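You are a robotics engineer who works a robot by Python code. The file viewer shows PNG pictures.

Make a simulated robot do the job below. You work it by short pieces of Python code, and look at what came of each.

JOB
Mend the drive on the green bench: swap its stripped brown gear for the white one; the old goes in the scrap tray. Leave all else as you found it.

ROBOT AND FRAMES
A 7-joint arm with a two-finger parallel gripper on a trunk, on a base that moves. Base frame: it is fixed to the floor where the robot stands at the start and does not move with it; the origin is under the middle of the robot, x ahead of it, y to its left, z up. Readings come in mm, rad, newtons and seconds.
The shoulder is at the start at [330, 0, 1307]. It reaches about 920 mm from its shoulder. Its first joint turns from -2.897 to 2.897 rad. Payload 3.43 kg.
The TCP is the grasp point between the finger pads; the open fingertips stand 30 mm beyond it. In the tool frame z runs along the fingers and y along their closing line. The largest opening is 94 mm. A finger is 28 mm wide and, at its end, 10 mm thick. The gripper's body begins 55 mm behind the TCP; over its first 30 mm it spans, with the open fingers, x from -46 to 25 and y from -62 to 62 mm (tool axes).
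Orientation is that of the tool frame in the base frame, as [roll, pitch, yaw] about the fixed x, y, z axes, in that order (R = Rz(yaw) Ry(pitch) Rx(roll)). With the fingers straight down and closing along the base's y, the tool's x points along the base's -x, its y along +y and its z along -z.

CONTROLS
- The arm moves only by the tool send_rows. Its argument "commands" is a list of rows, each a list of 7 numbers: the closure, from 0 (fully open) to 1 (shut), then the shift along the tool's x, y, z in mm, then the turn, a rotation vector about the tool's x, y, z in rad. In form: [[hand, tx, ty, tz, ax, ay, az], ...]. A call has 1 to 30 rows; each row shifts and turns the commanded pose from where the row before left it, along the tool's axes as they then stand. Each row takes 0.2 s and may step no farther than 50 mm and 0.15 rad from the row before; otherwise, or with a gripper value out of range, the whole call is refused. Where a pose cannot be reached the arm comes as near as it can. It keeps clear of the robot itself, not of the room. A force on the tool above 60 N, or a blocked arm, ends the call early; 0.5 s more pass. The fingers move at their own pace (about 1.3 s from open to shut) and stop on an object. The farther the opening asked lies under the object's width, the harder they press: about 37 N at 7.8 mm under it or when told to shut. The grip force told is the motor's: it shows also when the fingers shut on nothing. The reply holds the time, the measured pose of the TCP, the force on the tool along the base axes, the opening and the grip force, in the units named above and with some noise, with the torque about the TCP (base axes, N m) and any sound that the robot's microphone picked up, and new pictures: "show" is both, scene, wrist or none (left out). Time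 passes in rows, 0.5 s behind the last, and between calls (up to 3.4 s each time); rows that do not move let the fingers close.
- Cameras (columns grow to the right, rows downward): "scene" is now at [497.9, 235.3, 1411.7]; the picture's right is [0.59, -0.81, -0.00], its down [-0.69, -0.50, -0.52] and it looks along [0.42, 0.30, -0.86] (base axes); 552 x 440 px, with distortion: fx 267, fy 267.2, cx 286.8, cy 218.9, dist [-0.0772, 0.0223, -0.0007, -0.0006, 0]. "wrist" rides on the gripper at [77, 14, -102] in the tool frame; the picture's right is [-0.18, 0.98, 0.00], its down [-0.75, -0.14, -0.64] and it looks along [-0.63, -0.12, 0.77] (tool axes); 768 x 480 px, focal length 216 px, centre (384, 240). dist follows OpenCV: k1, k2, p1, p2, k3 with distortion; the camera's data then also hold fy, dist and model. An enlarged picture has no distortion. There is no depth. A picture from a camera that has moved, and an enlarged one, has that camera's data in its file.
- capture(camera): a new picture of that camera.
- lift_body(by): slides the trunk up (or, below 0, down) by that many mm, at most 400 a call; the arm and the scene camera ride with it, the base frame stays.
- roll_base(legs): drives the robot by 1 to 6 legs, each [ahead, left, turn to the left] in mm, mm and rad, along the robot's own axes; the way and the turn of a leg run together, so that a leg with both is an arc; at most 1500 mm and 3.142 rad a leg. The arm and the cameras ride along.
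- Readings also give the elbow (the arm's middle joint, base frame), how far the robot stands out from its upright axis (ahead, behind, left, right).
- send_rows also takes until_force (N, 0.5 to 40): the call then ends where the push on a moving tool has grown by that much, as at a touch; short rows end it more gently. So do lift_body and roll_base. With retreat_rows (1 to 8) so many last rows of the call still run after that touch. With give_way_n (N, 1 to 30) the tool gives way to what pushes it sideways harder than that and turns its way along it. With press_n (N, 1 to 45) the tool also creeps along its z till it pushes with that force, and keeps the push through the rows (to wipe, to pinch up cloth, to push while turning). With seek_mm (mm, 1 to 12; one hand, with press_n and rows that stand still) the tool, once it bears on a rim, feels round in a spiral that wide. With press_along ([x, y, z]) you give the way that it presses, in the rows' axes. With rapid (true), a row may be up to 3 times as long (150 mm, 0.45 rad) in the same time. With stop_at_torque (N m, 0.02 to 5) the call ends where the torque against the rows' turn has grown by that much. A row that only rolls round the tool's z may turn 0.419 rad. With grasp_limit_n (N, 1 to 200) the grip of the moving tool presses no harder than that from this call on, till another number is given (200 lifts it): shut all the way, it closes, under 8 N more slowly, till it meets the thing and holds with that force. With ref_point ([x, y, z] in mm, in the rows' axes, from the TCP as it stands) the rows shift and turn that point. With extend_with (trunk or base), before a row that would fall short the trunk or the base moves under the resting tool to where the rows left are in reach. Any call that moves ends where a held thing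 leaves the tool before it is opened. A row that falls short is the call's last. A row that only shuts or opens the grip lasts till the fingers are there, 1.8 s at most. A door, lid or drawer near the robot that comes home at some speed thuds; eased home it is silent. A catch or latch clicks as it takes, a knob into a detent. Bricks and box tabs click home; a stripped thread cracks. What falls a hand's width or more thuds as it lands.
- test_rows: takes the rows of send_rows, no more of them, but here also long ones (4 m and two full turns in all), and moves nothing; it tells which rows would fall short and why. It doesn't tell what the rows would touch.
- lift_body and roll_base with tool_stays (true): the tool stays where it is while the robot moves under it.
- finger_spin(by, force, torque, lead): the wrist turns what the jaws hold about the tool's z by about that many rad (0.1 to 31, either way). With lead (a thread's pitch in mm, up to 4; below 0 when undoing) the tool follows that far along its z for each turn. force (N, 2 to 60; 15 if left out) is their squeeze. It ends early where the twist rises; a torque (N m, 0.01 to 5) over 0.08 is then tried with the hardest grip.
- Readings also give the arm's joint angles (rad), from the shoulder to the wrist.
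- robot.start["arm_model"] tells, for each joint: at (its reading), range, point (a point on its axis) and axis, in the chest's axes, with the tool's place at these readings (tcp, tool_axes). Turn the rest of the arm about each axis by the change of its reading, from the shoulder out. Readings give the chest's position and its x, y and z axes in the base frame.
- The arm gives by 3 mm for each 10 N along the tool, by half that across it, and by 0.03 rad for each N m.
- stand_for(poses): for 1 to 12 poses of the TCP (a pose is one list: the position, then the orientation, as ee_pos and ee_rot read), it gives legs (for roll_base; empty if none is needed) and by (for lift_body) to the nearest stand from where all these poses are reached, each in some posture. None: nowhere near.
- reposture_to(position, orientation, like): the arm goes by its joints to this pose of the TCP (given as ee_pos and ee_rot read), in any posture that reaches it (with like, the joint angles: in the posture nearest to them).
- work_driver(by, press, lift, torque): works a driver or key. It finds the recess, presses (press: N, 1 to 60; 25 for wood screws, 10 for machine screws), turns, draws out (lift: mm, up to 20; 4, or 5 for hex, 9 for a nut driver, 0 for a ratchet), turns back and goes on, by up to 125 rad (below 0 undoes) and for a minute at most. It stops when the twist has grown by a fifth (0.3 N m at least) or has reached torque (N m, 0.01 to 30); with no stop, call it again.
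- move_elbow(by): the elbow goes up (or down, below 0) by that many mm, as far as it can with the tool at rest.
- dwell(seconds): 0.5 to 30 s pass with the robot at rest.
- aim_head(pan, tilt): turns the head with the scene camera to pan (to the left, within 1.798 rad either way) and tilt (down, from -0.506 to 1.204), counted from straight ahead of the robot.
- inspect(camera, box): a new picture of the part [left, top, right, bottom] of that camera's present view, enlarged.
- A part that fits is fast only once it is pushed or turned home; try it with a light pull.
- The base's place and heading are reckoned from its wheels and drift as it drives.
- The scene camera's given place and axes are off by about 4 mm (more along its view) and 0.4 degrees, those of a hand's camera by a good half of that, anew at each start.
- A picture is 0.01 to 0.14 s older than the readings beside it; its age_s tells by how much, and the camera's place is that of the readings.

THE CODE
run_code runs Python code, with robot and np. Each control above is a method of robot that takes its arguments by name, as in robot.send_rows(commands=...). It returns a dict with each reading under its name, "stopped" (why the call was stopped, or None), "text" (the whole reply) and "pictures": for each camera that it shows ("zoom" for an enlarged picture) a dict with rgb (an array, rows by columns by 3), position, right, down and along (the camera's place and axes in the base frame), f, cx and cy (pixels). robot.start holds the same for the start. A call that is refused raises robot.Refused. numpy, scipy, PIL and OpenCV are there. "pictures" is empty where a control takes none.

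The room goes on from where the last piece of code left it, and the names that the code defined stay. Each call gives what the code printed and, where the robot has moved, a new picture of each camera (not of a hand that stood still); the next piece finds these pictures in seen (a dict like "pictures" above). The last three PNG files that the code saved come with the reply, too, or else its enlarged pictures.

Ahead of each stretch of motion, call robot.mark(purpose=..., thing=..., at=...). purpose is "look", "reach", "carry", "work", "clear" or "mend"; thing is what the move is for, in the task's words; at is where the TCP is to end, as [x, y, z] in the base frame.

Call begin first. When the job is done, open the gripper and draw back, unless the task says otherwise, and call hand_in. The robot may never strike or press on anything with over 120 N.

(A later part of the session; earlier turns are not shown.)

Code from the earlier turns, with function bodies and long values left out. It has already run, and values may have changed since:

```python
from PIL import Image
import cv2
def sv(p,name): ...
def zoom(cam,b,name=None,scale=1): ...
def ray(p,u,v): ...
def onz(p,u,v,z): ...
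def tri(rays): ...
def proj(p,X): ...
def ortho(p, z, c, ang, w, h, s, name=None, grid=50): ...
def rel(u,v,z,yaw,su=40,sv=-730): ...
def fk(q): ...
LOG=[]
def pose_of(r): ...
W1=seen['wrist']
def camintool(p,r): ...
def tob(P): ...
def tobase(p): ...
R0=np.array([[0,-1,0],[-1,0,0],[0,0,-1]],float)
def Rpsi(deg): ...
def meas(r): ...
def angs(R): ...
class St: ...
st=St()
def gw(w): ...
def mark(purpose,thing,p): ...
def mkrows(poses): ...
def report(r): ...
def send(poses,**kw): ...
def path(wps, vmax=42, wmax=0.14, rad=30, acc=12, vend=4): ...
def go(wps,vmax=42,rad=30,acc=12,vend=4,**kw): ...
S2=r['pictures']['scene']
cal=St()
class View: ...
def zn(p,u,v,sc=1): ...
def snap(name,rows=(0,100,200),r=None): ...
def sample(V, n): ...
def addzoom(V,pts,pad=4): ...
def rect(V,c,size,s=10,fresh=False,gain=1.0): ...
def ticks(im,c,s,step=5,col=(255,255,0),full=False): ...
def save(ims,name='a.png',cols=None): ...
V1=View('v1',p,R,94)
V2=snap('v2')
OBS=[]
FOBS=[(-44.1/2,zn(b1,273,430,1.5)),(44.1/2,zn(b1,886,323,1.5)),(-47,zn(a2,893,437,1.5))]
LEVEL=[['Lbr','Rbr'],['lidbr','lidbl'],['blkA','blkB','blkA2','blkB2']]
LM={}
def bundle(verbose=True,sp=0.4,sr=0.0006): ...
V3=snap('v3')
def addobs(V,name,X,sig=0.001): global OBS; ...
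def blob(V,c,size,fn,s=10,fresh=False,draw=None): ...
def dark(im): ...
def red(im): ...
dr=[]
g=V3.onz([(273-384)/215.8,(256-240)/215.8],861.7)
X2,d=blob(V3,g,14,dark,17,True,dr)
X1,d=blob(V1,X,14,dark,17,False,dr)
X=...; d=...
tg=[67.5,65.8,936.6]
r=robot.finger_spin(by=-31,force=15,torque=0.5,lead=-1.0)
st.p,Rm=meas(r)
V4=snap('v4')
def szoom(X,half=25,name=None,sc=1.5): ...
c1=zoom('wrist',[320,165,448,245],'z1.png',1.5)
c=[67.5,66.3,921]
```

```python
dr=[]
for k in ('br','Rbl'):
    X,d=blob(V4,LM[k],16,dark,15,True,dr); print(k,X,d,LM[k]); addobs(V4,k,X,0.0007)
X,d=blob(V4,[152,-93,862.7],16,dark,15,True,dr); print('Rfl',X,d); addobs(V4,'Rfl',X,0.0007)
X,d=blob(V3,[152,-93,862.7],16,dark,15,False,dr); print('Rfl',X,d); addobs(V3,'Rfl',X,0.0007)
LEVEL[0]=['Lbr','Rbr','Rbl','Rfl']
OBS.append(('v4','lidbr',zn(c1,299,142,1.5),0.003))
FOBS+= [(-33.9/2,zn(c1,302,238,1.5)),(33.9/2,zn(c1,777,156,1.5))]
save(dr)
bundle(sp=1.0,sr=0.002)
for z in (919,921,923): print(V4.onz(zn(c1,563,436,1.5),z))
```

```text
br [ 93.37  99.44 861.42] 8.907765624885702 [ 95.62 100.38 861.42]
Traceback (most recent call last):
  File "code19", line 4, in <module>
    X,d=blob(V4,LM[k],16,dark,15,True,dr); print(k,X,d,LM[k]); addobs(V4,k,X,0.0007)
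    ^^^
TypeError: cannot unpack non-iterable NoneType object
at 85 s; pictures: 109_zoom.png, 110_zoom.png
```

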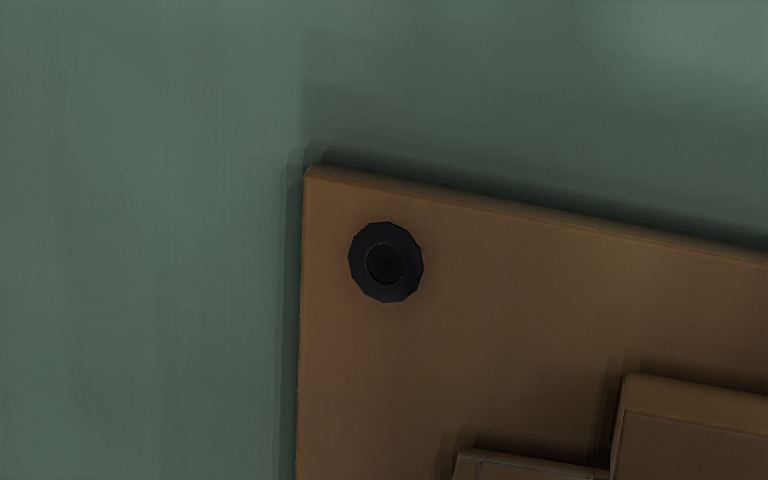

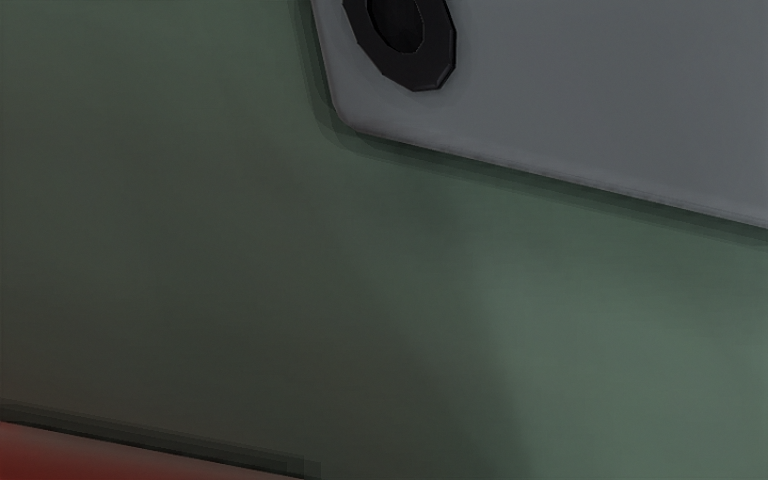

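```python
dr=[]
X,d=blob(V4,[152,-93,862.7],16,dark,15,True,dr); print('Rfl',X,d); addobs(V4,'Rfl',X,0.0007)
X,d=blob(V3,[152,-93,862.7],16,dark,15,False,dr); print('Rfl',X,d); addobs(V3,'Rfl',X,0.0007)
X,d=blob(V4,[95,-98,861.4],18,dark,13,True,dr); print('fr',X,d); FR4=V4.n(X)[0]
LEVEL[0]=['Lbr','Rbr','Rbl','Rfl']
OBS.append(('v4','lidbr',zn(c1,299,142,1.5),0.003))
FOBS+= [(-33.9/2,zn(c1,302,238,1.5)),(33.9/2,zn(c1,777,156,1.5))]
save(dr)
bundle(sp=1.0,sr=0.002)
for z in (919,921,923): print(V4.onz(zn(c1,563,436,1.5),z))
print(V4.onz(FR4,LM['br'][2]))
```

```text
Rfl [149.99 -94.4  862.7 ] 9.11871868931363
Rfl [151.74 -91.96 862.7 ] 9.022016924408517
fr [ 93.64 -92.21 861.4 ] 8.264556715729451
cam t [ 75.94  14.71 -98.29] +- [1.16 0.43 0.88] rot deg [0.26 0.06 0.03] k 1.0012 fx 14.82 rms 0.48 fing [ 0.9  -0.3  -0.83  0.12 -0.99  0.33  1.61 -0.24 -0.71  0.02]
  v1 [-0.71  0.51  0.15] [-0.01  0.02 -0.05]
  v2 [-0.55 -0.04  0.57] [-0.02 -0.02  0.02]
  v3 [ 0.46 -0.45  0.17] [-0.02 -0.02  0.01]
  v4 [ 0.8  -0.02 -0.96] [0.03 0.02 0.  ]
  Lbr [-129.98  112.19  863.06] +- [2.4  1.11 2.64]
  Rbl [151.22 166.75 863.06] +- [1.21 1.32 2.64]
  Rbr [425.28 166.83 863.06] +- [4.16 1.82 2.64]
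  Rfl [151.23 -92.11 863.05] +- [1.23 2.11 2.63]
  blkA [311.37 119.9  871.1 ] +- [2.73 1.24 2.59]
  blkA2 [311.7  149.41 871.13] +- [2.76 1.46 2.59]
  blkB [391.07 120.18 871.08] +- [3.71 1.44 2.59]
  blkB2 [391.79 149.58 871.12] +- [3.74 1.64 2.59]
  br [ 95.13  99.55 862.08] +- [0.62 0.73 2.7 ]
  lidbl [-72.48  87.53 904.12] +- [1.77 0.86 2.23]
  lidbr [ 79.04  87.3  904.12] +- [0.58 0.67 2.22]
  nut [ 67.12  65.81 917.75] +- [0.58 0.59 1.99]
  puck [  3.21   4.83 905.65] +- [1.   0.92 2.15]
  stud [ 67.17  65.87 914.85] +- [0.58 0.59 2.02]
  white [288.89  83.11 873.68] +- [2.49 1.03 2.61]
[ 65.88  66.35 919.  ]
[ 67.14  66.57 921.  ]
[ 68.4   66.79 923.  ]
[ 95.62 -89.67 862.08]
at 85 s; pictures: a.png
```

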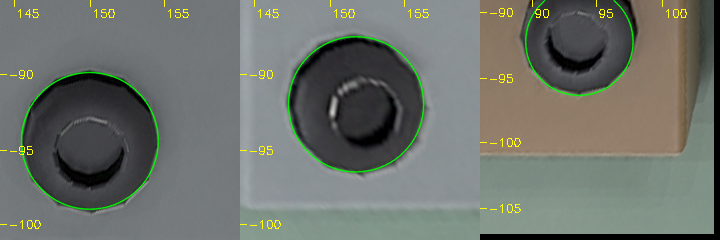

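```python
def spin(**kw):
    r=robot.finger_spin(**kw); st.r=r; st.p,st.R=meas(r); st.g=gw(r['width']); LOG.append((st.p.copy(),st.R.copy(),r)); report(r); print(r['joint angles'],tob(r['elbow'])); return r
mark('work','rear nut of the lid',[67.1,65.8,946])
r=spin(by=-31,force=15,lead=-1.0)
```

```text
t 125.8 meas [ 66.32  67.21 948.  ] ang [111.37  -0.41  -0.47] | cmd [ 66.32  67.21 948.  ] [111.37  -0.41  -0.47] | w 20.8 gf 12.4 F [-0.19  0.06 -0.9 ] T [-0.    0.02 -0.01] stop: it has come off its thread and is still held
    fingers rolled: -9.425 / strokes: 4 / stopped: it has come off its thread and is still held
[-0.998, 0.789, 1.398, 1.955, -0.867, -1.957, -2.677] [-171.61 -139.53 1049.6 ]
at 126 s; pictures: scene, wrist
```

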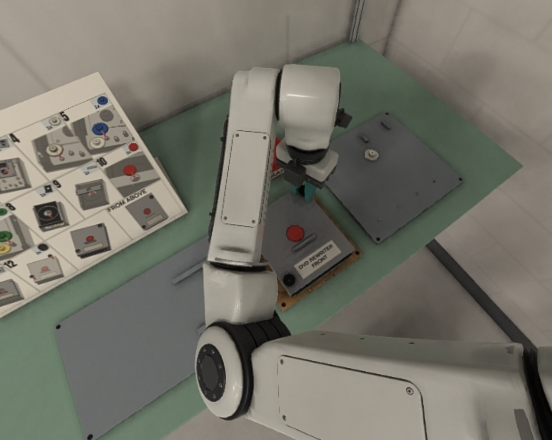

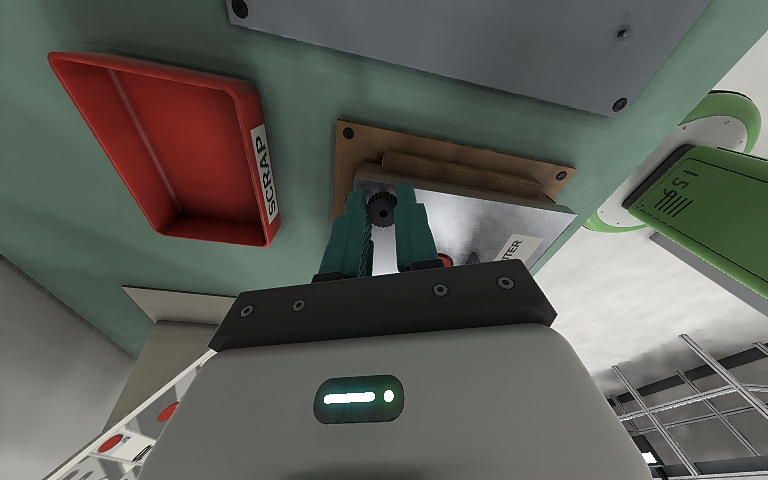

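```python
def tool_pt(n,z):
    d=cal.R@np.array([n[0]/cal.k,n[1]/cal.k,1]); return cal.t+d*(z-cal.t[2])/d[2]
def tview(pz,name='t'):
    # view whose frame is the tool's, flipped so that z is up: u=-y_tool, v=-x_tool, z=-z_tool
    V=View(name,np.zeros(3),R0.copy(),0); V.z=[pz] if not isinstance(pz,list) else pz; return V
h1=zoom('wrist',[320,165,448,245],'z1.png',1.5)
PN1=np.array([180,120.0])
p0=st.p.copy()
mark('carry','rear nut of the lid',[*PN1,896])
r=go([(p0+[0,0,26],st.R,1.0),([*PN1,965],0),([*PN1,915],0)],rad=15,grasp_limit_n=15)
print(r['joint angles'],tob(r['elbow']))
h2=zoom('wrist',[320,165,448,245])
T=tview(h2); save([ticks(rect(T,[0,0,z],36,12,gain=1.8),[0,0,z],12) for z in (-18,-20,-22)])
```

```text
t 130.2 meas [180.08 120.77 916.3 ] ang [-0.01  0.06 -0.15] | cmd [180. 120. 915.] [0. 0. 0.] | w 20.8 gf 12.3 F [-0.22 -0.03  0.1 ] T [-0.02 -0.03  0.01] stop: None
    joints allow a turn about the tool's z of: [4.014, -2.269]
[-0.583, 1.136, 1.637, 1.621, -1.134, -1.529, -1.051] [-117.62  -18.61 1149.8 ]
at 130 s; pictures: scene, wrist, z1.png, a.png
```

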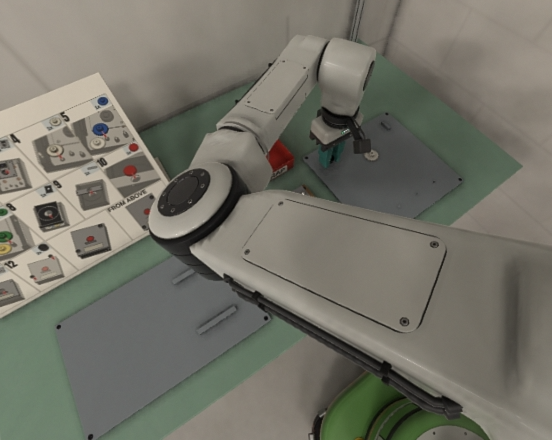

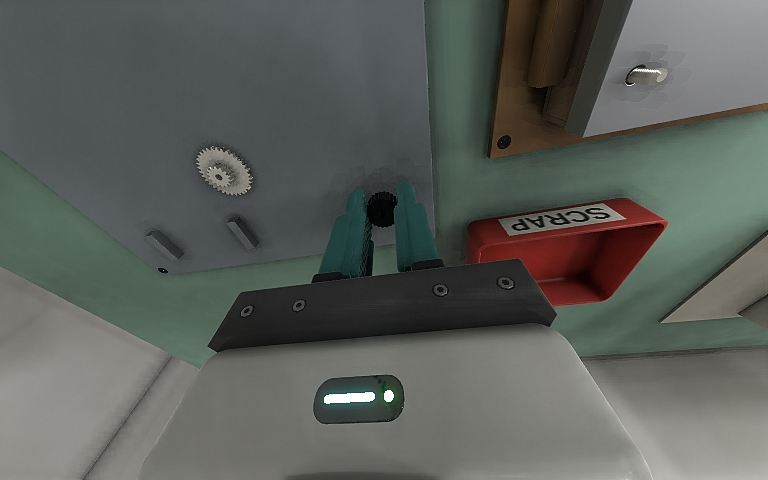

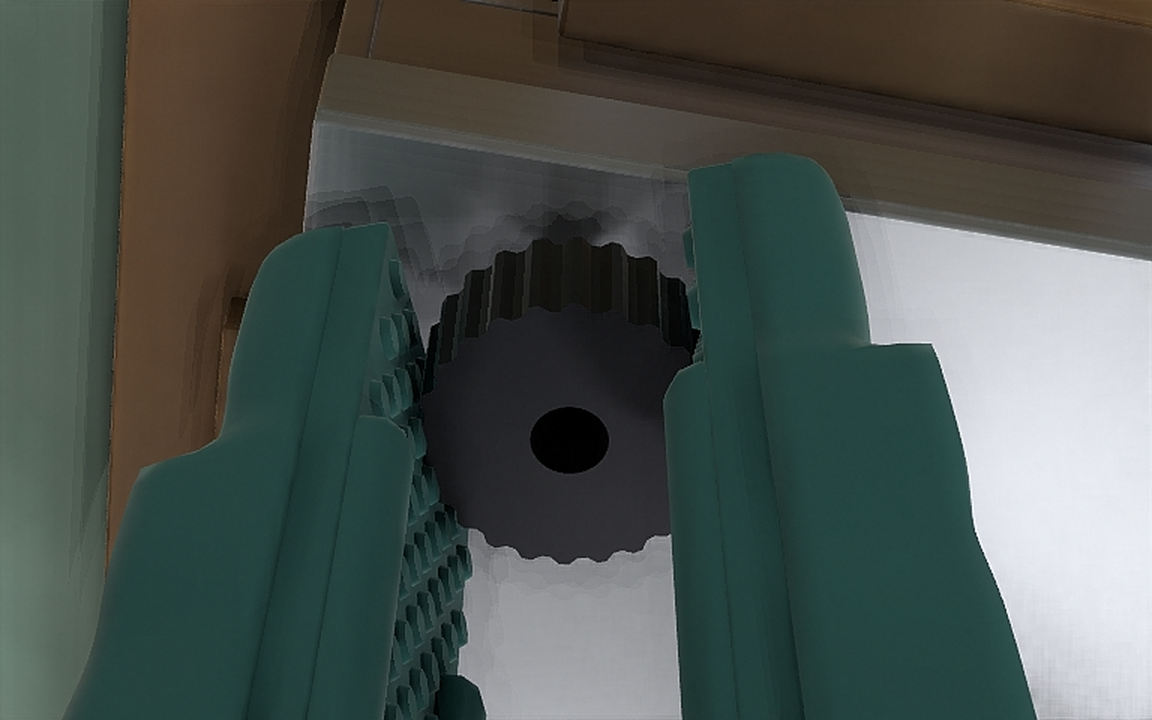

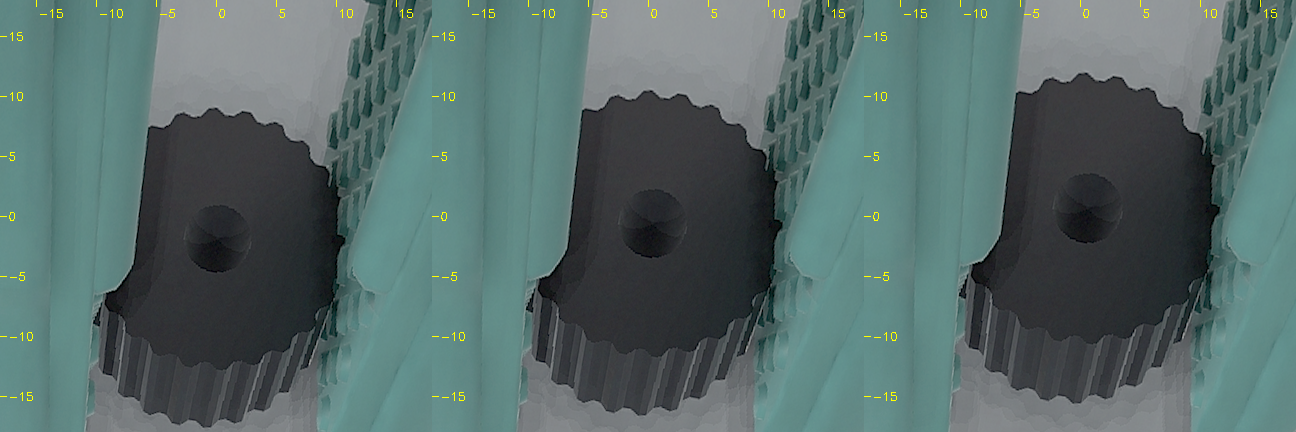

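```python
V5=snap('v5')
addzoom(V5,[[67,66,905],[67,66,915]]); addzoom(V5,[LM['white']]); addzoom(V5,[LM['br']]); addzoom(V5,[LM['Rbr']])
save(V5.z[-4]['rgb'],'z1.png')
def line(p,step=2.0,g=None,R=None):
    p=np.array(p,float); n=max(1,int(np.ceil(np.linalg.norm(p-st.p)/step)))
    return [(st.p+(p-st.p)*k/n,st.R.copy() if R is None else R,st.g if g is None else g) for k in range(1,n+1)]
def chain(pts,steps,g=None):
    out=[];p=st.p.copy()
    for q,s in zip(pts,steps):
        q=np.array(q,float);n=max(1,int(np.ceil(np.linalg.norm(q-p)/s)))
        out+=[(p+(q-p)*k/n,st.R.copy(),st.g if g is None else g) for k in range(1,n+1)];p=q
    return out
r=send(chain([[*PN1,899],[*PN1,890]],[5,1]),until_force=2.5)
```

```text
t 132.0 meas [180.07 119.82 899.1 ] ang [-0.01  0.06 -0.15] | cmd [180.07 119.82 899.1 ] [0. 0. 0.] | w 20.8 gf 11.7 F [-0.22  0.29  0.9 ] T [-0.02  0.03  0.  ] stop: stopped in row 7: the force on the tool changed by as much as was asked; the commanded pose now lies on the row's line, as far along as the tool got
    joints allow a turn about the tool's z of: [4.014, -2.443] / stopped in row 7: the force on the tool changed by as much as was asked; the commanded pose now lies on the row's line, as far along as the tool got
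at 132 s; pictures: scene, wrist, z1.png
```

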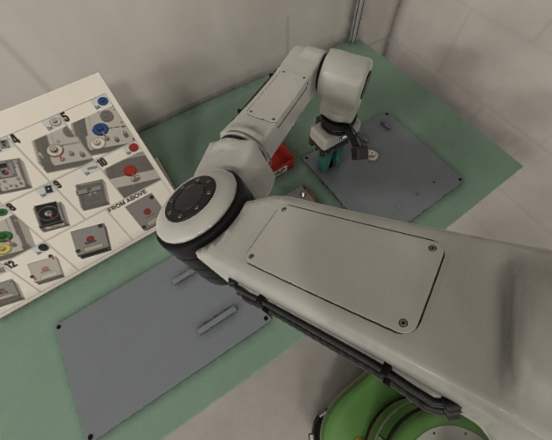

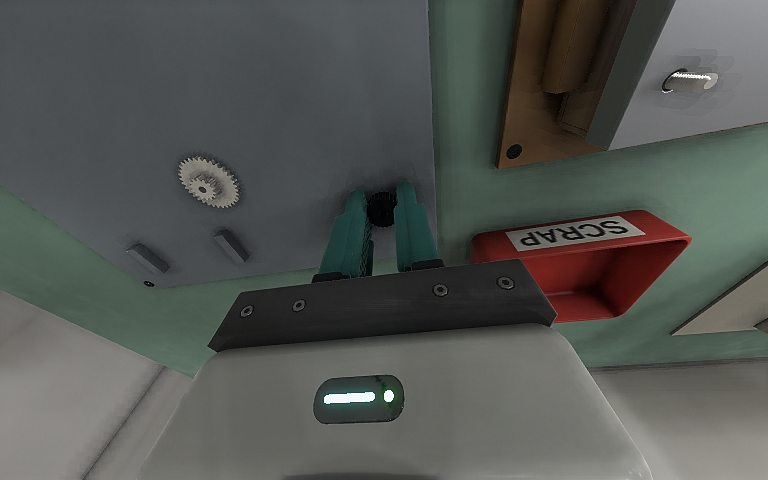

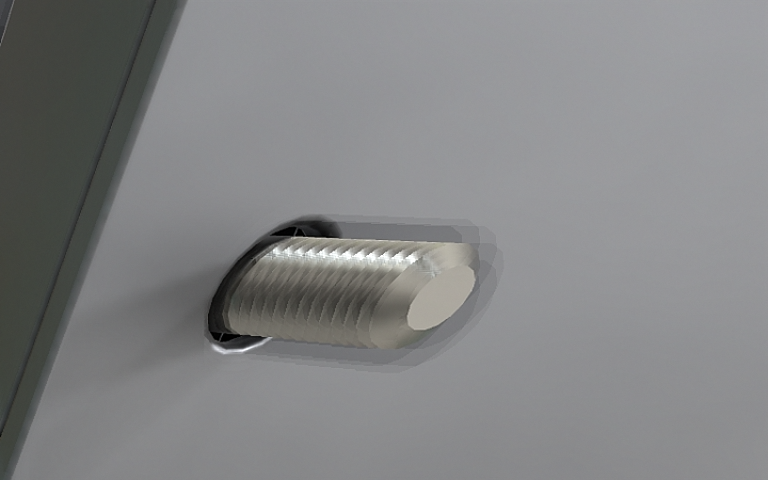

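```python
V6=snap('v6')
dr=[]
for V in (V5,V6):
    for k in ('br','Rbr'):
        X,d=blob(V,LM[k],24,dark,10,V is V6,dr); X,d=blob(V,X,14,dark,17,False); print(V.name,k,X,d); addobs(V,k,X,0.0007)
for V in (V1,V2,V5,V6):
    X,d=blob(V,LM['white']+([3,1,0] if V in (V5,V6) else 0),10,dark,24,V is V6,dr); print(V.name,'white',X,d); addobs(V,'white',X,0.0007)
OBS.append(('v5','stud',zn(V5.z[-4],441,297),0.001))
save(dr,cols=4)
bundle(sp=0.8,sr=0.002)
```

```text
v5 br [ 95.24 101.24 862.08] 8.885858116481536
v5 Rbr [424.53 168.2  863.06] 8.717927951778984
v6 br [ 96.35 100.72 862.08] 8.878914101263504
v6 Rbr [424.83 167.63 863.06] 8.617030551520367
v1 white [288.99  83.09 873.68] 4.451132432271618
v2 white [289.01  83.23 873.68] 4.462539888266928
v5 white [288.57  84.62 873.68] 3.9124941975664735
v6 white [288.98  84.17 873.68] 3.939519950042202
cam t [ 77.24  14.6  -98.38] +- [0.79 0.4  0.87] rot deg [ 0.24 -0.1  -0.07] k 1.0029 fx 15.53 rms 0.59 fing [ 0.88 -0.37 -0.91  0.29 -1.05  0.13  1.59 -0.29 -0.77  0.16]
  v1 [-0.46  0.99  0.25] [-0.05  0.06 -0.09]
  v2 [-0.74  0.46  0.57] [-0.09 -0.01 -0.01]
  v3 [ 0.52 -0.12  0.23] [-0.04 -0.02  0.02]
  v4 [ 0.64  0.09 -0.88] [ 0.05  0.02 -0.  ]
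  v5 [ 0.46 -1.04 -0.28] [ 0.21 -0.    0.07]
  v6 [-0.43 -0.4   0.04] [-0.01 -0.01  0.03]
  Lbr [-131.    112.42  862.36] +- [1.53 0.93 1.41]
  Rbl [151.44 167.67 862.37] +- [0.83 0.87 1.41]
  Rbr [425.85 167.87 862.37] +- [2.3  1.37 1.41]
  Rfl [151.96 -92.51 862.36] +- [0.78 1.21 1.41]
  blkA [311.83 120.54 870.36] +- [1.49 0.97 1.48]
  blkA2 [312.15 150.17 870.39] +- [1.53 1.08 1.49]
  blkB [391.65 120.89 870.35] +- [2.09 1.17 1.49]
  blkB2 [392.37 150.39 870.38] +- [2.13 1.27 1.49]
  br [ 95.08 100.06 860.57] +- [0.42 0.48 1.31]
  lidbl [-73.47  87.76 903.21] +- [1.16 0.76 1.28]
  lidbr [ 78.92  87.66 903.21] +- [0.44 0.53 1.27]
  nut [ 66.97  66.04 916.91] +- [0.46 0.47 1.15]
  puck [  2.76   4.62 904.72] +- [0.7  0.65 1.3 ]
  stud [ 66.96  66.2  914.29] +- [0.45 0.46 1.12]
  white [289.37  83.5  872.95] +- [1.32 0.8  1.48]
at 132 s; pictures: a.png
```

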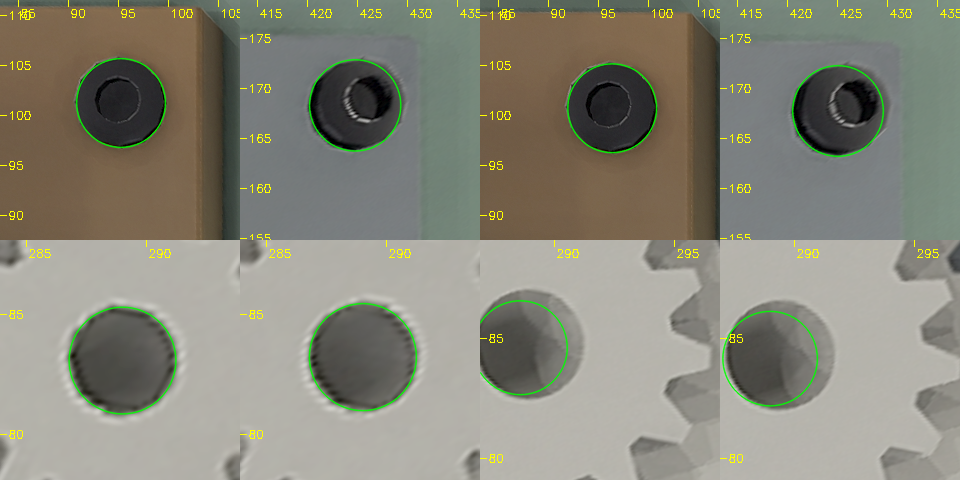

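```python
h3=zoom('wrist',[320,160,448,240])
im=(255*(h3['rgb']/255.)**0.6).astype(np.uint8); Image.fromarray(im).resize((1152,720),Image.LANCZOS).save('z1.png')
sz=szoom([180,120,875],37,'z0.png',2)
```

```text
at 132 s; pictures: z1.png, z0.png
```

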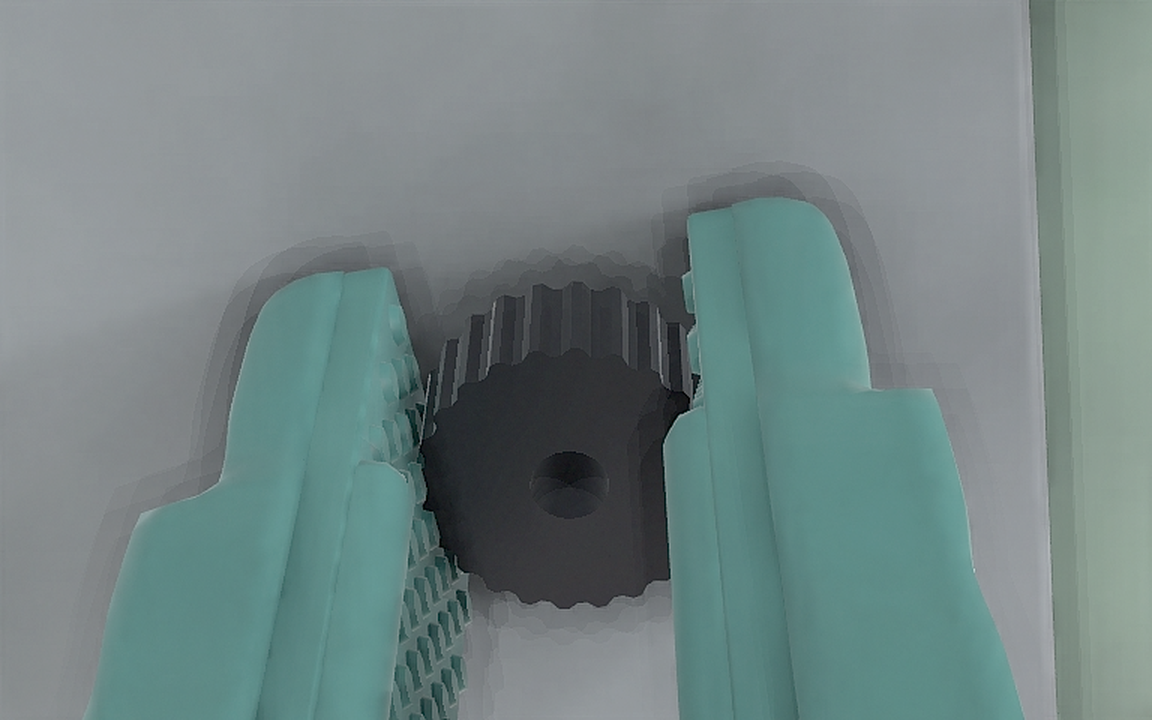

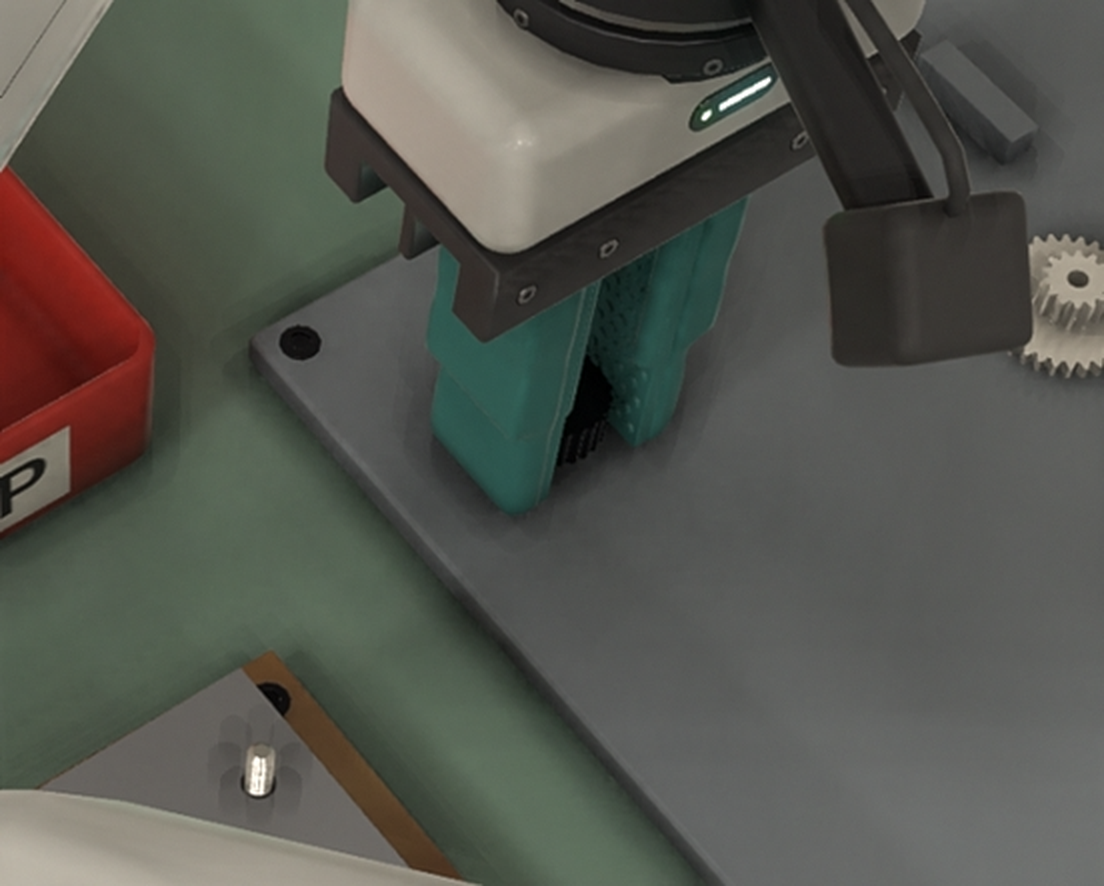

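```python
n1=tob(onz(S2,303.5,191.5,917));n2=tob(onz(S2,288.5,279,917)); print(n1,n2,n2-n1+LM['nut'])
g2=n2-n1+LM['nut']
ZN1=899.1
def hold(n=1,g=None): return [(st.p.copy(),st.R.copy(),st.g if g is None else g)]*n
def go(wps,vmax=42,rad=30,acc=12,vend=4,pre=None,post=None,still=1,**kw):
    ps=path(wps,vmax=vmax,rad=rad,acc=acc,vend=vend)
    ps=(pre or [])+ps+[ps[-1]]*still+([(ps[-1][0],ps[-1][1],post)] if post is not None else [])
    if len(ps)>30:
        k=len(ps)-30 if len(ps)<=60 else 30
    while len(ps)>30:
        r=send(ps[:30],**kw); ps=ps[30:]
        if r['stopped']: return r
    return send(ps,**kw)
mark('clear','rear nut of the lid',[*PN1,925])
send(hold(1,gw(38)))
mark('reach','front nut of the lid',[g2[0],g2[1],938])
r=go([([*PN1,975],0,gw(38)),([g2[0],g2[1],975],-90),([g2[0],g2[1],960],-90)],rad=35)
print(r['joint angles'],tob(r['elbow']))
V7=snap('v7')
c=[g2[0],g2[1],917]; save(ticks(rect(V7,c,44,14,fresh=True,gain=1.6),c,14))
```

```text
[ 72.95  77.57 917.  ] [-59.14 -60.59 917.  ] [-65.12 -72.12 916.91]
t 132.7 meas [180.98 118.77 898.2 ] ang [-0.01  0.06 -0.15] | cmd [180.07 119.82 899.1 ] [0. 0. 0.] | w 37.8 gf 0.0 F [1.46 0.24 0.6 ] T [0.02 0.03 0.02] stop: None
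    mean force: [-0.06, 0.28, 0.67] / joints allow a turn about the tool's z of: [4.014, -2.443]
t 136.5 meas [-66.53 -73.05 960.6 ] ang [-90.03  -0.09  -0.23] | cmd [-65.12 -72.12 960.  ] [-90.   0.   0.] | w 37.8 gf 0.1 F [-0.86 -0.34 -0.2 ] T [ 0.01 -0.    0.01] stop: None
    joints allow a turn about the tool's z of: [0.175, -4.014]
[-1.504, 1.429, 1.967, 2.302, -1.197, -1.377, 0.721] [-324.73 -258.45 1240.3 ]
at 137 s; pictures: scene, wrist, a.png
```

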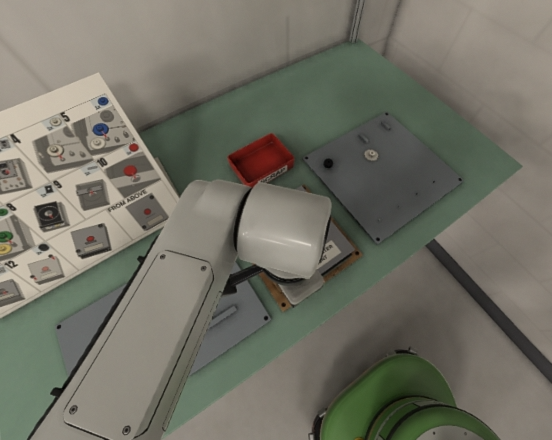

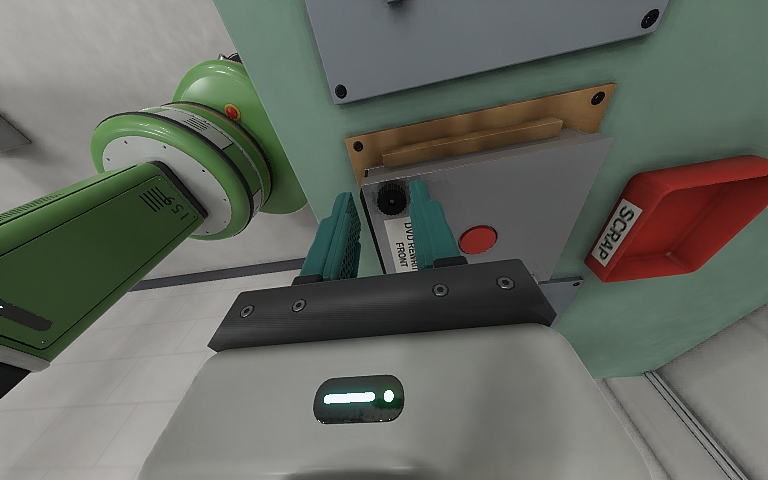

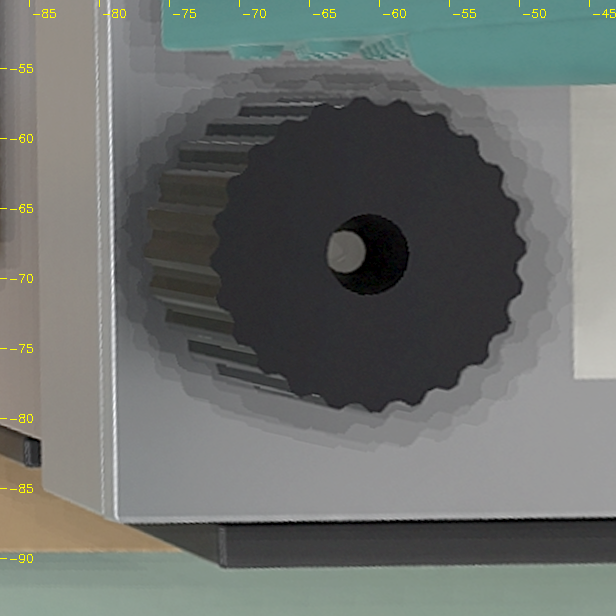

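```python
def sync(): st.p=meas(st.r)[0].copy()
dr=[]
for k,g in (('fl',[-91,-90,861.5]),('bl',[-91,100,861.5]),('Lfr',[-131,-97,862.4]),('Lbr',LM['Lbr'])):
    X,d=blob(V7,g,26,dark,8,True); X,d=blob(V7,X,14,dark,17,False,dr); print(k,X,d)
    if k=='Lbr': addobs(V7,k,X,0.0007)
    globals()['n7'+k]=V7.n(X)[0]
save(dr)
N2obs=V7.n([-60.7,-68.3,917])[0]; S2obs=V7.n([-62.4,-68.1,917])[0]
sync()
tg=[-60.9,-68.3,938.6]
mark('reach','front nut of the lid',tg)
r=go([([-60.9,-68.3,950],-90,gw(34)),(tg,-90)],rad=6,vmax=10)
mark('work','front nut of the lid',[-60.9,-68.3,948])
r=spin(by=-31,force=15,torque=0.5,lead=-1.0)
```

```text
fl [-89.49 -92.01 861.5 ] 8.796660927483146
bl [-90.02  97.76 861.5 ] 8.985207885842472
Lfr [-130.48  -94.35  862.4 ] 8.914815658585773
Lbr [-130.99  110.7   862.36] 9.04848219877708
t 137.5 meas [-60.78 -67.1  937.8 ] ang [-90.03  -0.15  -0.17] | cmd [-60.9 -68.3 938.6] [-90.   0.   0.] | w 33.9 gf 0.2 F [ 0.32 -0.    1.2 ] T [ 0.03 -0.02  0.01] stop: None
    joints allow a turn about the tool's z of: [0.349, -4.189]
t 213.8 meas [-60.97 -67.03 940.3 ] ang [118.82   0.23  -0.72] | cmd [-60.97 -67.03 940.3 ] [118.82   0.23  -0.72] | w 33.9 gf 0.1 F [ 0.55  1.29 -0.4 ] T [ 0.01 -0.    0.  ] stop: None
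    mean force: [0.08, 0.51, 0.09] / fingers rolled: -16.406 / strokes: 6
[-1.824, 0.723, 1.721, 2.307, -0.822, -2.009, -2.438] [-207.06 -343.16 1028.6 ]
at 214 s; pictures: scene, wrist, a.png
```

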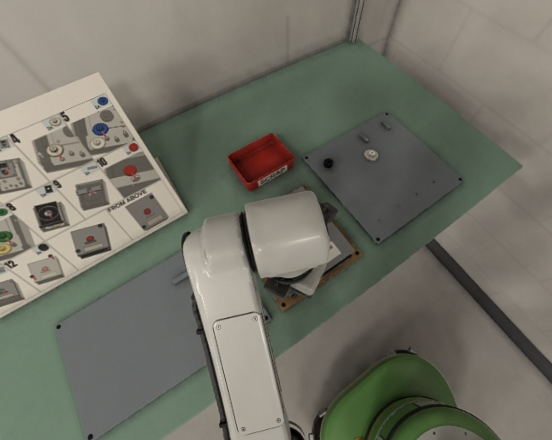

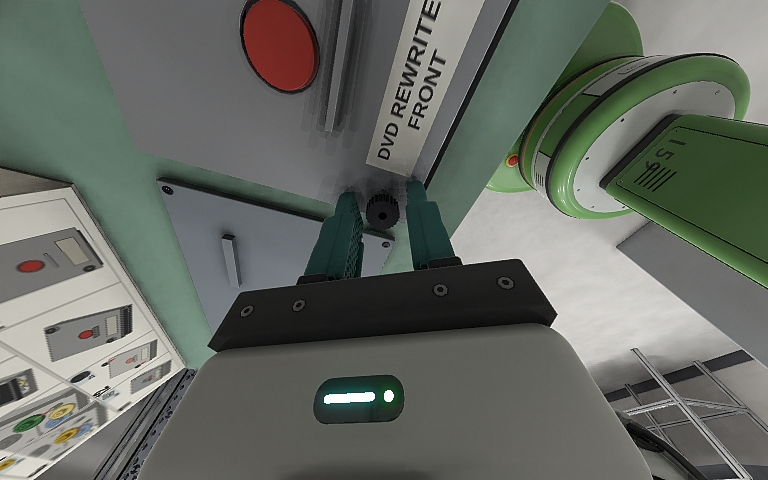

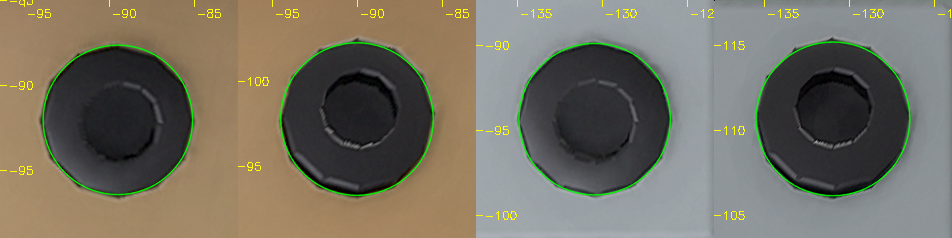

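```python
V8=snap('v8',rows=(0,100,200))
dr=[]
for k,g in (('Lbr',LM['Lbr']),('Lfr',[-131,-94,862.4])):
    X,d=blob(V8,g,26,dark,8,True); X,d=blob(V8,X,14,dark,17,False,dr); print(k,X,d); addobs(V8,k,X,0.0007)
OBS.append(('v7','Lfr',n7Lfr,0.0007)); LEVEL[0].append('Lfr')
for V in (V7,V8):
    X,d=blob(V,LM['puck'],48,red,5,V is V8,dr); print('puck',X,d); addobs(V,'puck',X,0.003)
c=[0,-25,912]
addzoom(V8,[[-35,-25,912],[35,-25,912]])
save([ticks(rect(V,c,(90,40),10,gain=1.4),c,10) for V in (V2,V3,V8)],'b.png',cols=1)
save(dr)
r=spin(by=-31,force=15,lead=-1.0)
```

```text
Lbr [-131.61  113.46  862.36] 9.091954993187755
Lfr [-130.48  -91.56  862.4 ] 7.8695964116875095
puck [  1.82   3.73 904.72] 30.962855934228486
puck [ -2.54   7.89 904.72] 24.293455780840294
t 275.1 meas [-62.13 -65.79 947.8 ] ang [130.11   0.66  -0.64] | cmd [-62.13 -65.79 947.8 ] [130.11   0.66  -0.64] | w 20.6 gf 13.1 F [-1.04  0.36 -0.7 ] T [-0.03 -0.02 -0.03] stop: it has come off its thread and is still held
    fingers rolled: -12.741 / strokes: 6 / stopped: it has come off its thread and is still held
[-1.782, 0.808, 1.73, 2.313, -0.887, -1.95, -2.712] [-229.34 -337.52 1044.6 ]
at 275 s; pictures: scene, wrist, b.png, a.png
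```

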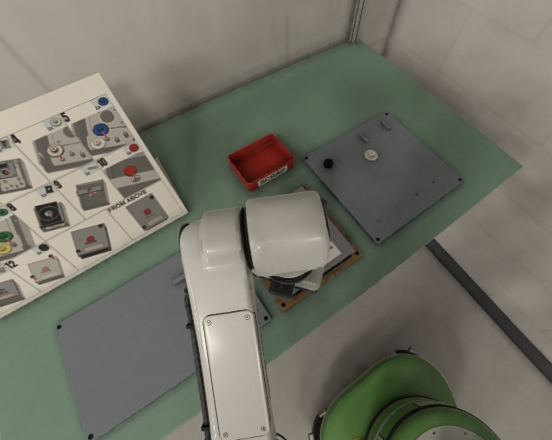

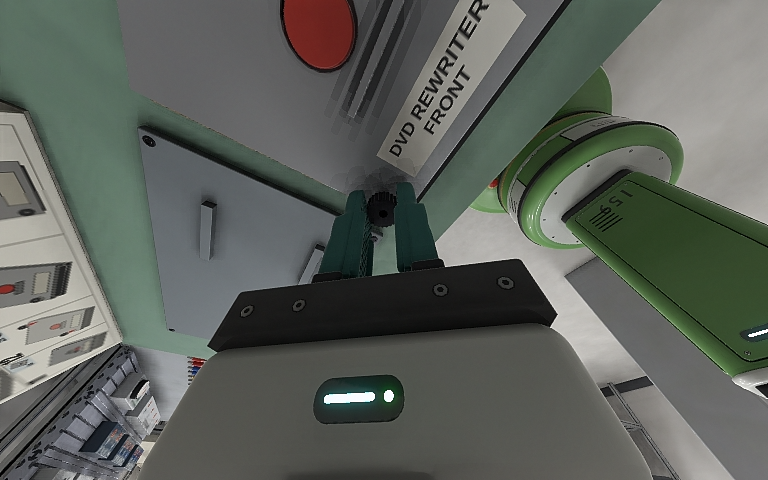

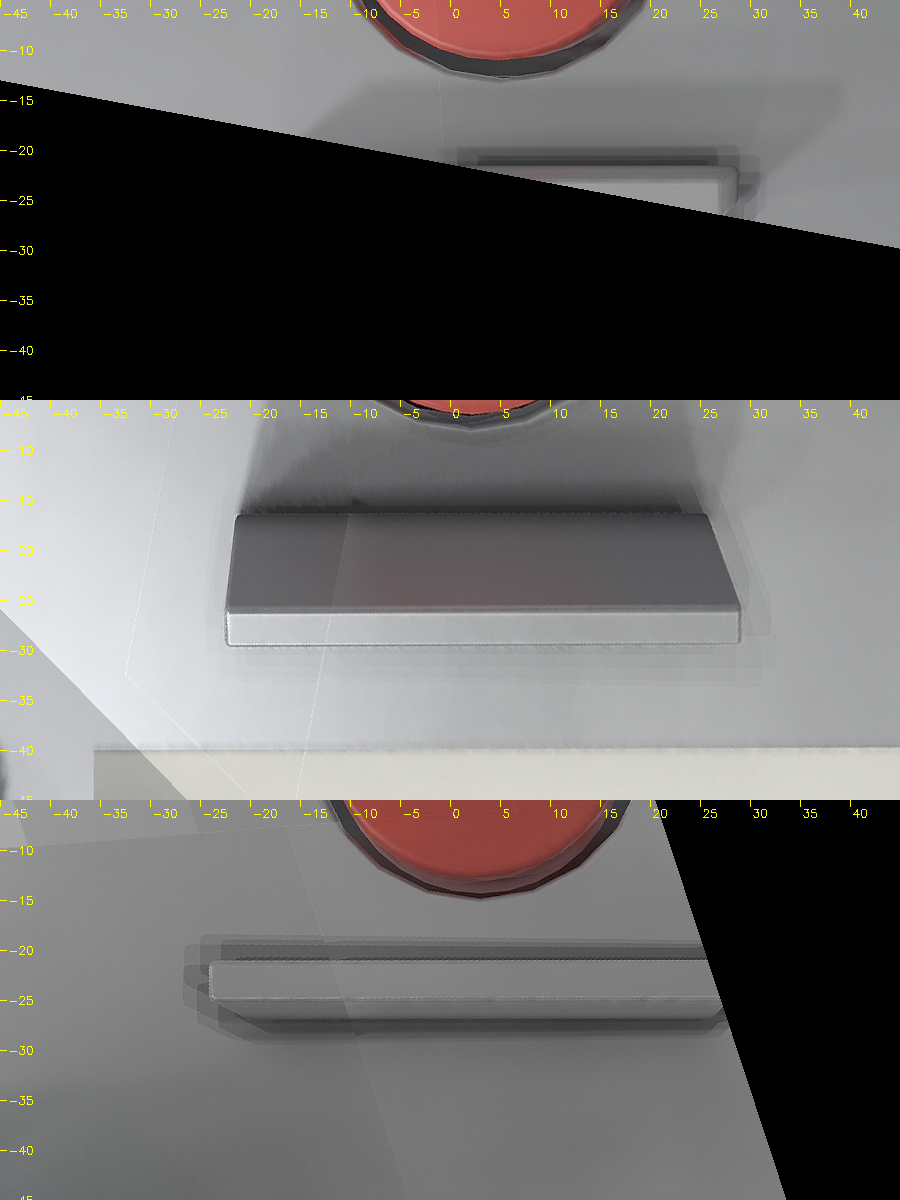

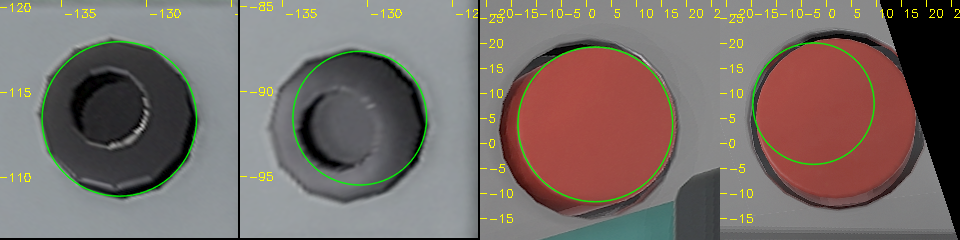

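```python
OBS=[o for o in OBS if not(o[0]=='v8' and o[1]=='puck')]
addobs(V8,'Lfr',[-131.25,-92.1,862.4],0.001)
V9=snap('v9',rows=(100,200,290))
PN2=np.array([180,50.0])
p0=st.p.copy()
mark('carry','front nut of the lid',[*PN2,899])
r=go([(p0+[0,0,26],st.R,1.0),([*PN2,970],0),([*PN2,905],0)],rad=15,grasp_limit_n=15,still=0)
sync()
r=send(line([st.p[0],st.p[1],893],1.2),until_force=2.5)
print(r['joint angles'],tob(r['elbow']))
h2=zoom('wrist',[320,165,448,245])
T=tview(h2); save([ticks(rect(T,[0,0,z],36,12,gain=1.8),[0,0,z],12) for z in (-20,-22)])
```

```text
t 280.0 meas [179.96  48.06 905.3 ] ang [-0.18  0.06  0.03] | cmd [180.  50. 905.] [0. 0. 0.] | w 20.6 gf 12.8 F [ 0.19 -0.06 -0.2 ] T [ 0.03 -0.01  0.  ] stop: None
    joints allow a turn about the tool's z of: [4.363, -2.094]
t 282.0 meas [180.91  48.37 899.1 ] ang [-0.18 -0.06  0.03] | cmd [180.91  48.37 899.1 ] [0. 0. 0.] | w 20.6 gf 12.8 F [-0.09  0.98  0.9 ] T [ 0.01 -0.03  0.02] stop: stopped in row 8: the force on the tool changed by as much as was asked; the commanded pose now lies on the row's line, as far along as the tool got
    joints allow a turn about the tool's z of: [4.363, -2.094] / stopped in row 8: the force on the tool changed by as much as was asked; the commanded pose now lies on the row's line, as far along as the tool got
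[-0.644, 1.145, 1.787, 1.831, -1.105, -1.489, -1.239] [-140.68  -26.03 1151.  ]
at 282 s; pictures: scene, wrist, a.png
```

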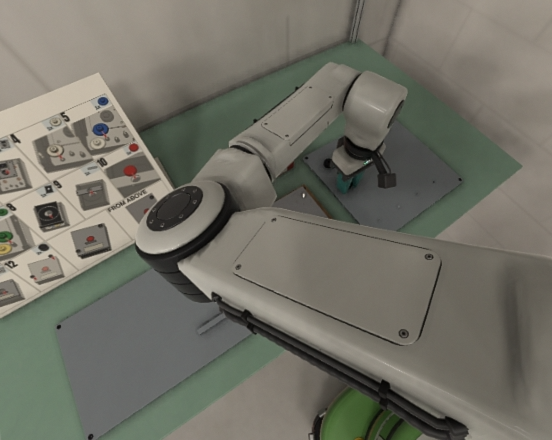

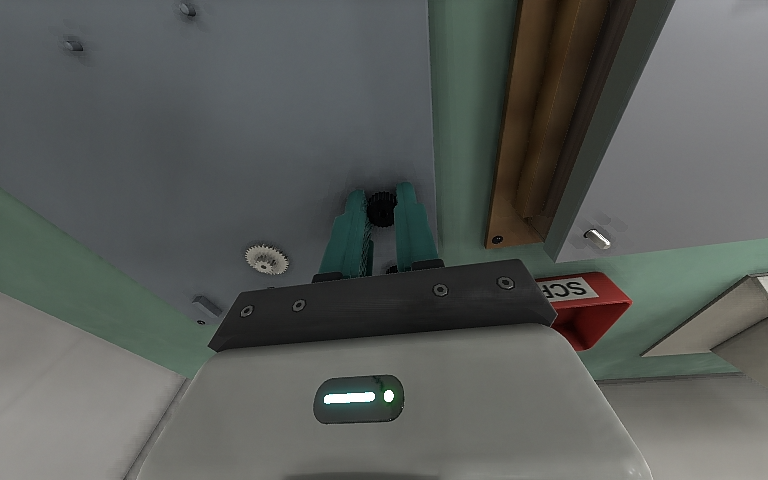

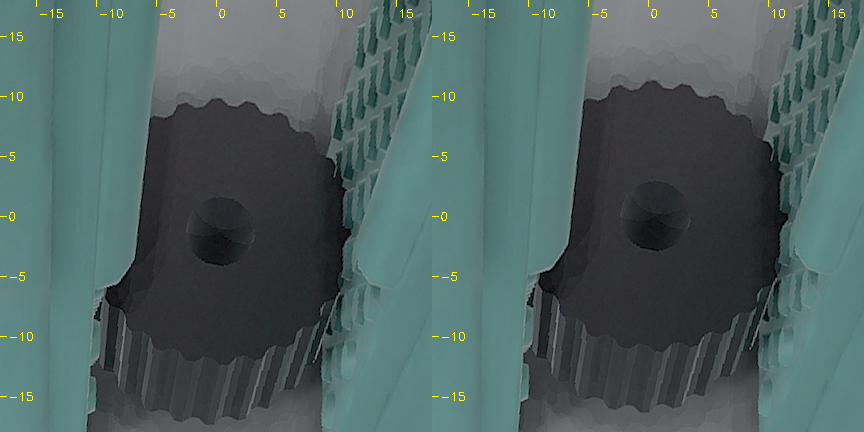

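```python
V10=snap('v10',rows=(0,100,200))
addzoom(V10,[[247,-58,868]]);addzoom(V10,[[307,-58,868]]);addzoom(V10,[[67,66,910]]);addzoom(V10,[LM['br']]);addzoom(V10,[LM['white']]);addzoom(V10,[LM['Rbr']])
mark('clear','front nut of the lid',[*PN2,925])
send(hold(1,gw(36)))
mark('reach','lid',[3,-24.2,939])
r=go([([st.p[0],st.p[1],965],0,gw(36)),([3,-24.2,975],-90,gw(18)),([3,-24.2,956],-90)],rad=30,still=2)
print(r['joint angles'],tob(r['elbow']))
V11=snap('v11')
c=[3,-24.2,916.5]; save(ticks(rect(V11,c,(70,40),14,fresh=True,gain=1.3),c,14))
```

```text
t 282.8 meas [180.79  48.63 898.6 ] ang [-0.18 -0.06  0.03] | cmd [180.91  48.37 899.1 ] [0. 0. 0.] | w 35.8 gf 0.1 F [0.22 0.03 0.6 ] T [0.02 0.03 0.  ] stop: None
    mean force: [0.2, -0.1, 0.53] / joints allow a turn about the tool's z of: [4.363, -2.094]
t 286.8 meas [  2.16 -23.9  954.7 ] ang [-89.86  -0.15  -0.23] | cmd [  3.  -24.2 956. ] [-90.   0.   0.] | w 18.5 gf 0.1 F [-0.06  0.44  0.3 ] T [-0.03  0.    0.  ] stop: None
    mean force: [-0.28, -0.01, -0.05] / joints allow a turn about the tool's z of: [0.175, -3.84]
[-1.192, 1.431, 1.95, 2.21, -1.229, -1.356, 0.497] [-289.58 -150.84 1242.4 ]
at 287 s; pictures: scene, wrist, a.png
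```

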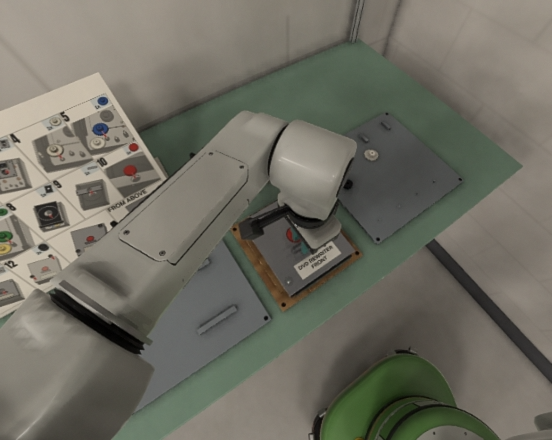

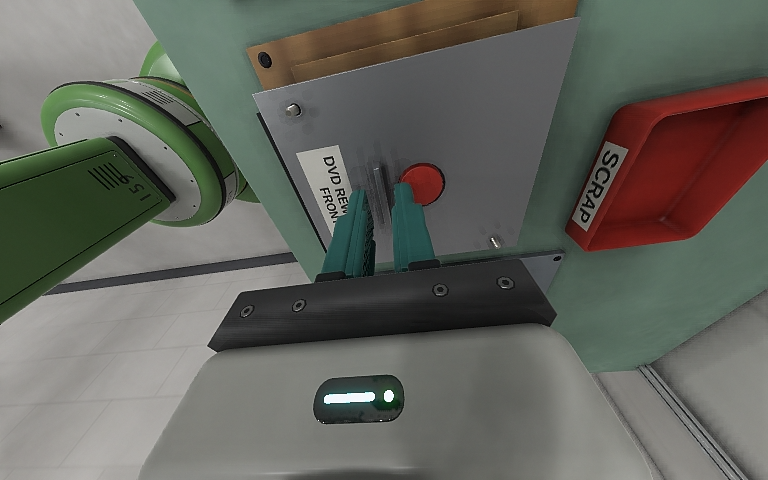

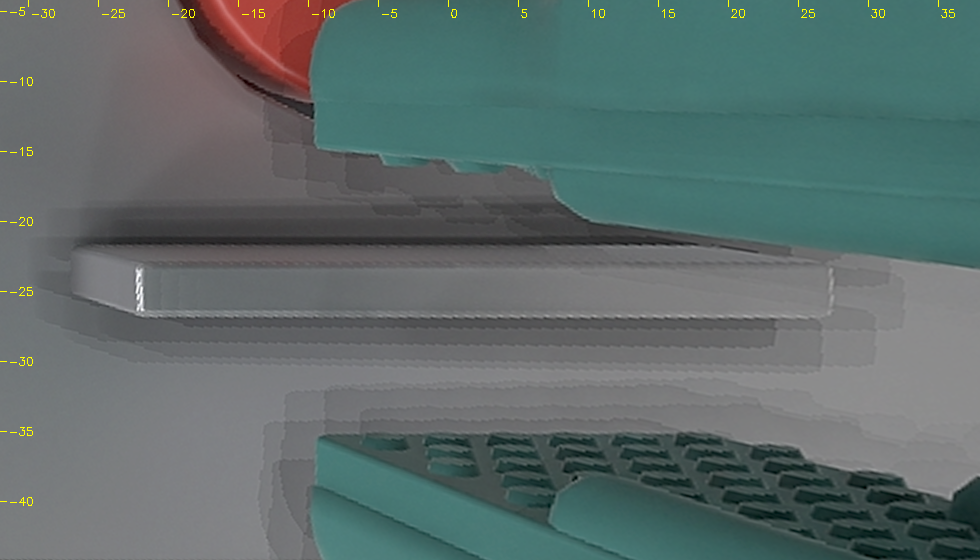

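```python
ims=[]
for c in ([67,66,914.3],[-61.3,-68,914.3]):
    ims.append(ticks(rect(V11,c,24,20,fresh=True,gain=1.2),c,20,2))
save(ims)
for k,g in (('fl',[-90,-91,861.5]),('Rbl',LM['Rbl'])):
    X,d=blob(V11,g,26,dark,8,True); X,d=blob(V11,X,14,dark,17,False); print(k,X,d); addobs(V11,k,X,0.0007)
OBS.append(('v7','fl',n7fl,0.0007))
sync()
ps=chain([[2.6,-24.85,944],[2.6,-24.85,932]],[4,1]); ps.append((ps[-1][0]+[0,0,1.5],ps[-1][1],ps[-1][2]))
ps=[(p,R,gw(14)) for p,R,g in ps]
r=send(ps,until_force=2.5,retreat_rows=1)
```

```text
fl [-88.34 -89.99 861.5 ] 8.83489170660174
Rbl [151.16 166.46 862.37] 9.06283425967456
t 290.0 meas [  1.81 -23.99 941.7 ] ang [-89.8    0.09   0.06] | cmd [  2.6  -24.85 933.5 ] [-90.   0.   0.] | w 14.3 gf 0.0 F [-0.01 -0.95 -0.2 ] T [ 0.01  0.02 -0.03] stop: None
    joints allow a turn about the tool's z of: [0.349, -3.84] / a touch in row 11; it went on from row 16
at 290 s; pictures: scene, wrist, a.png
```

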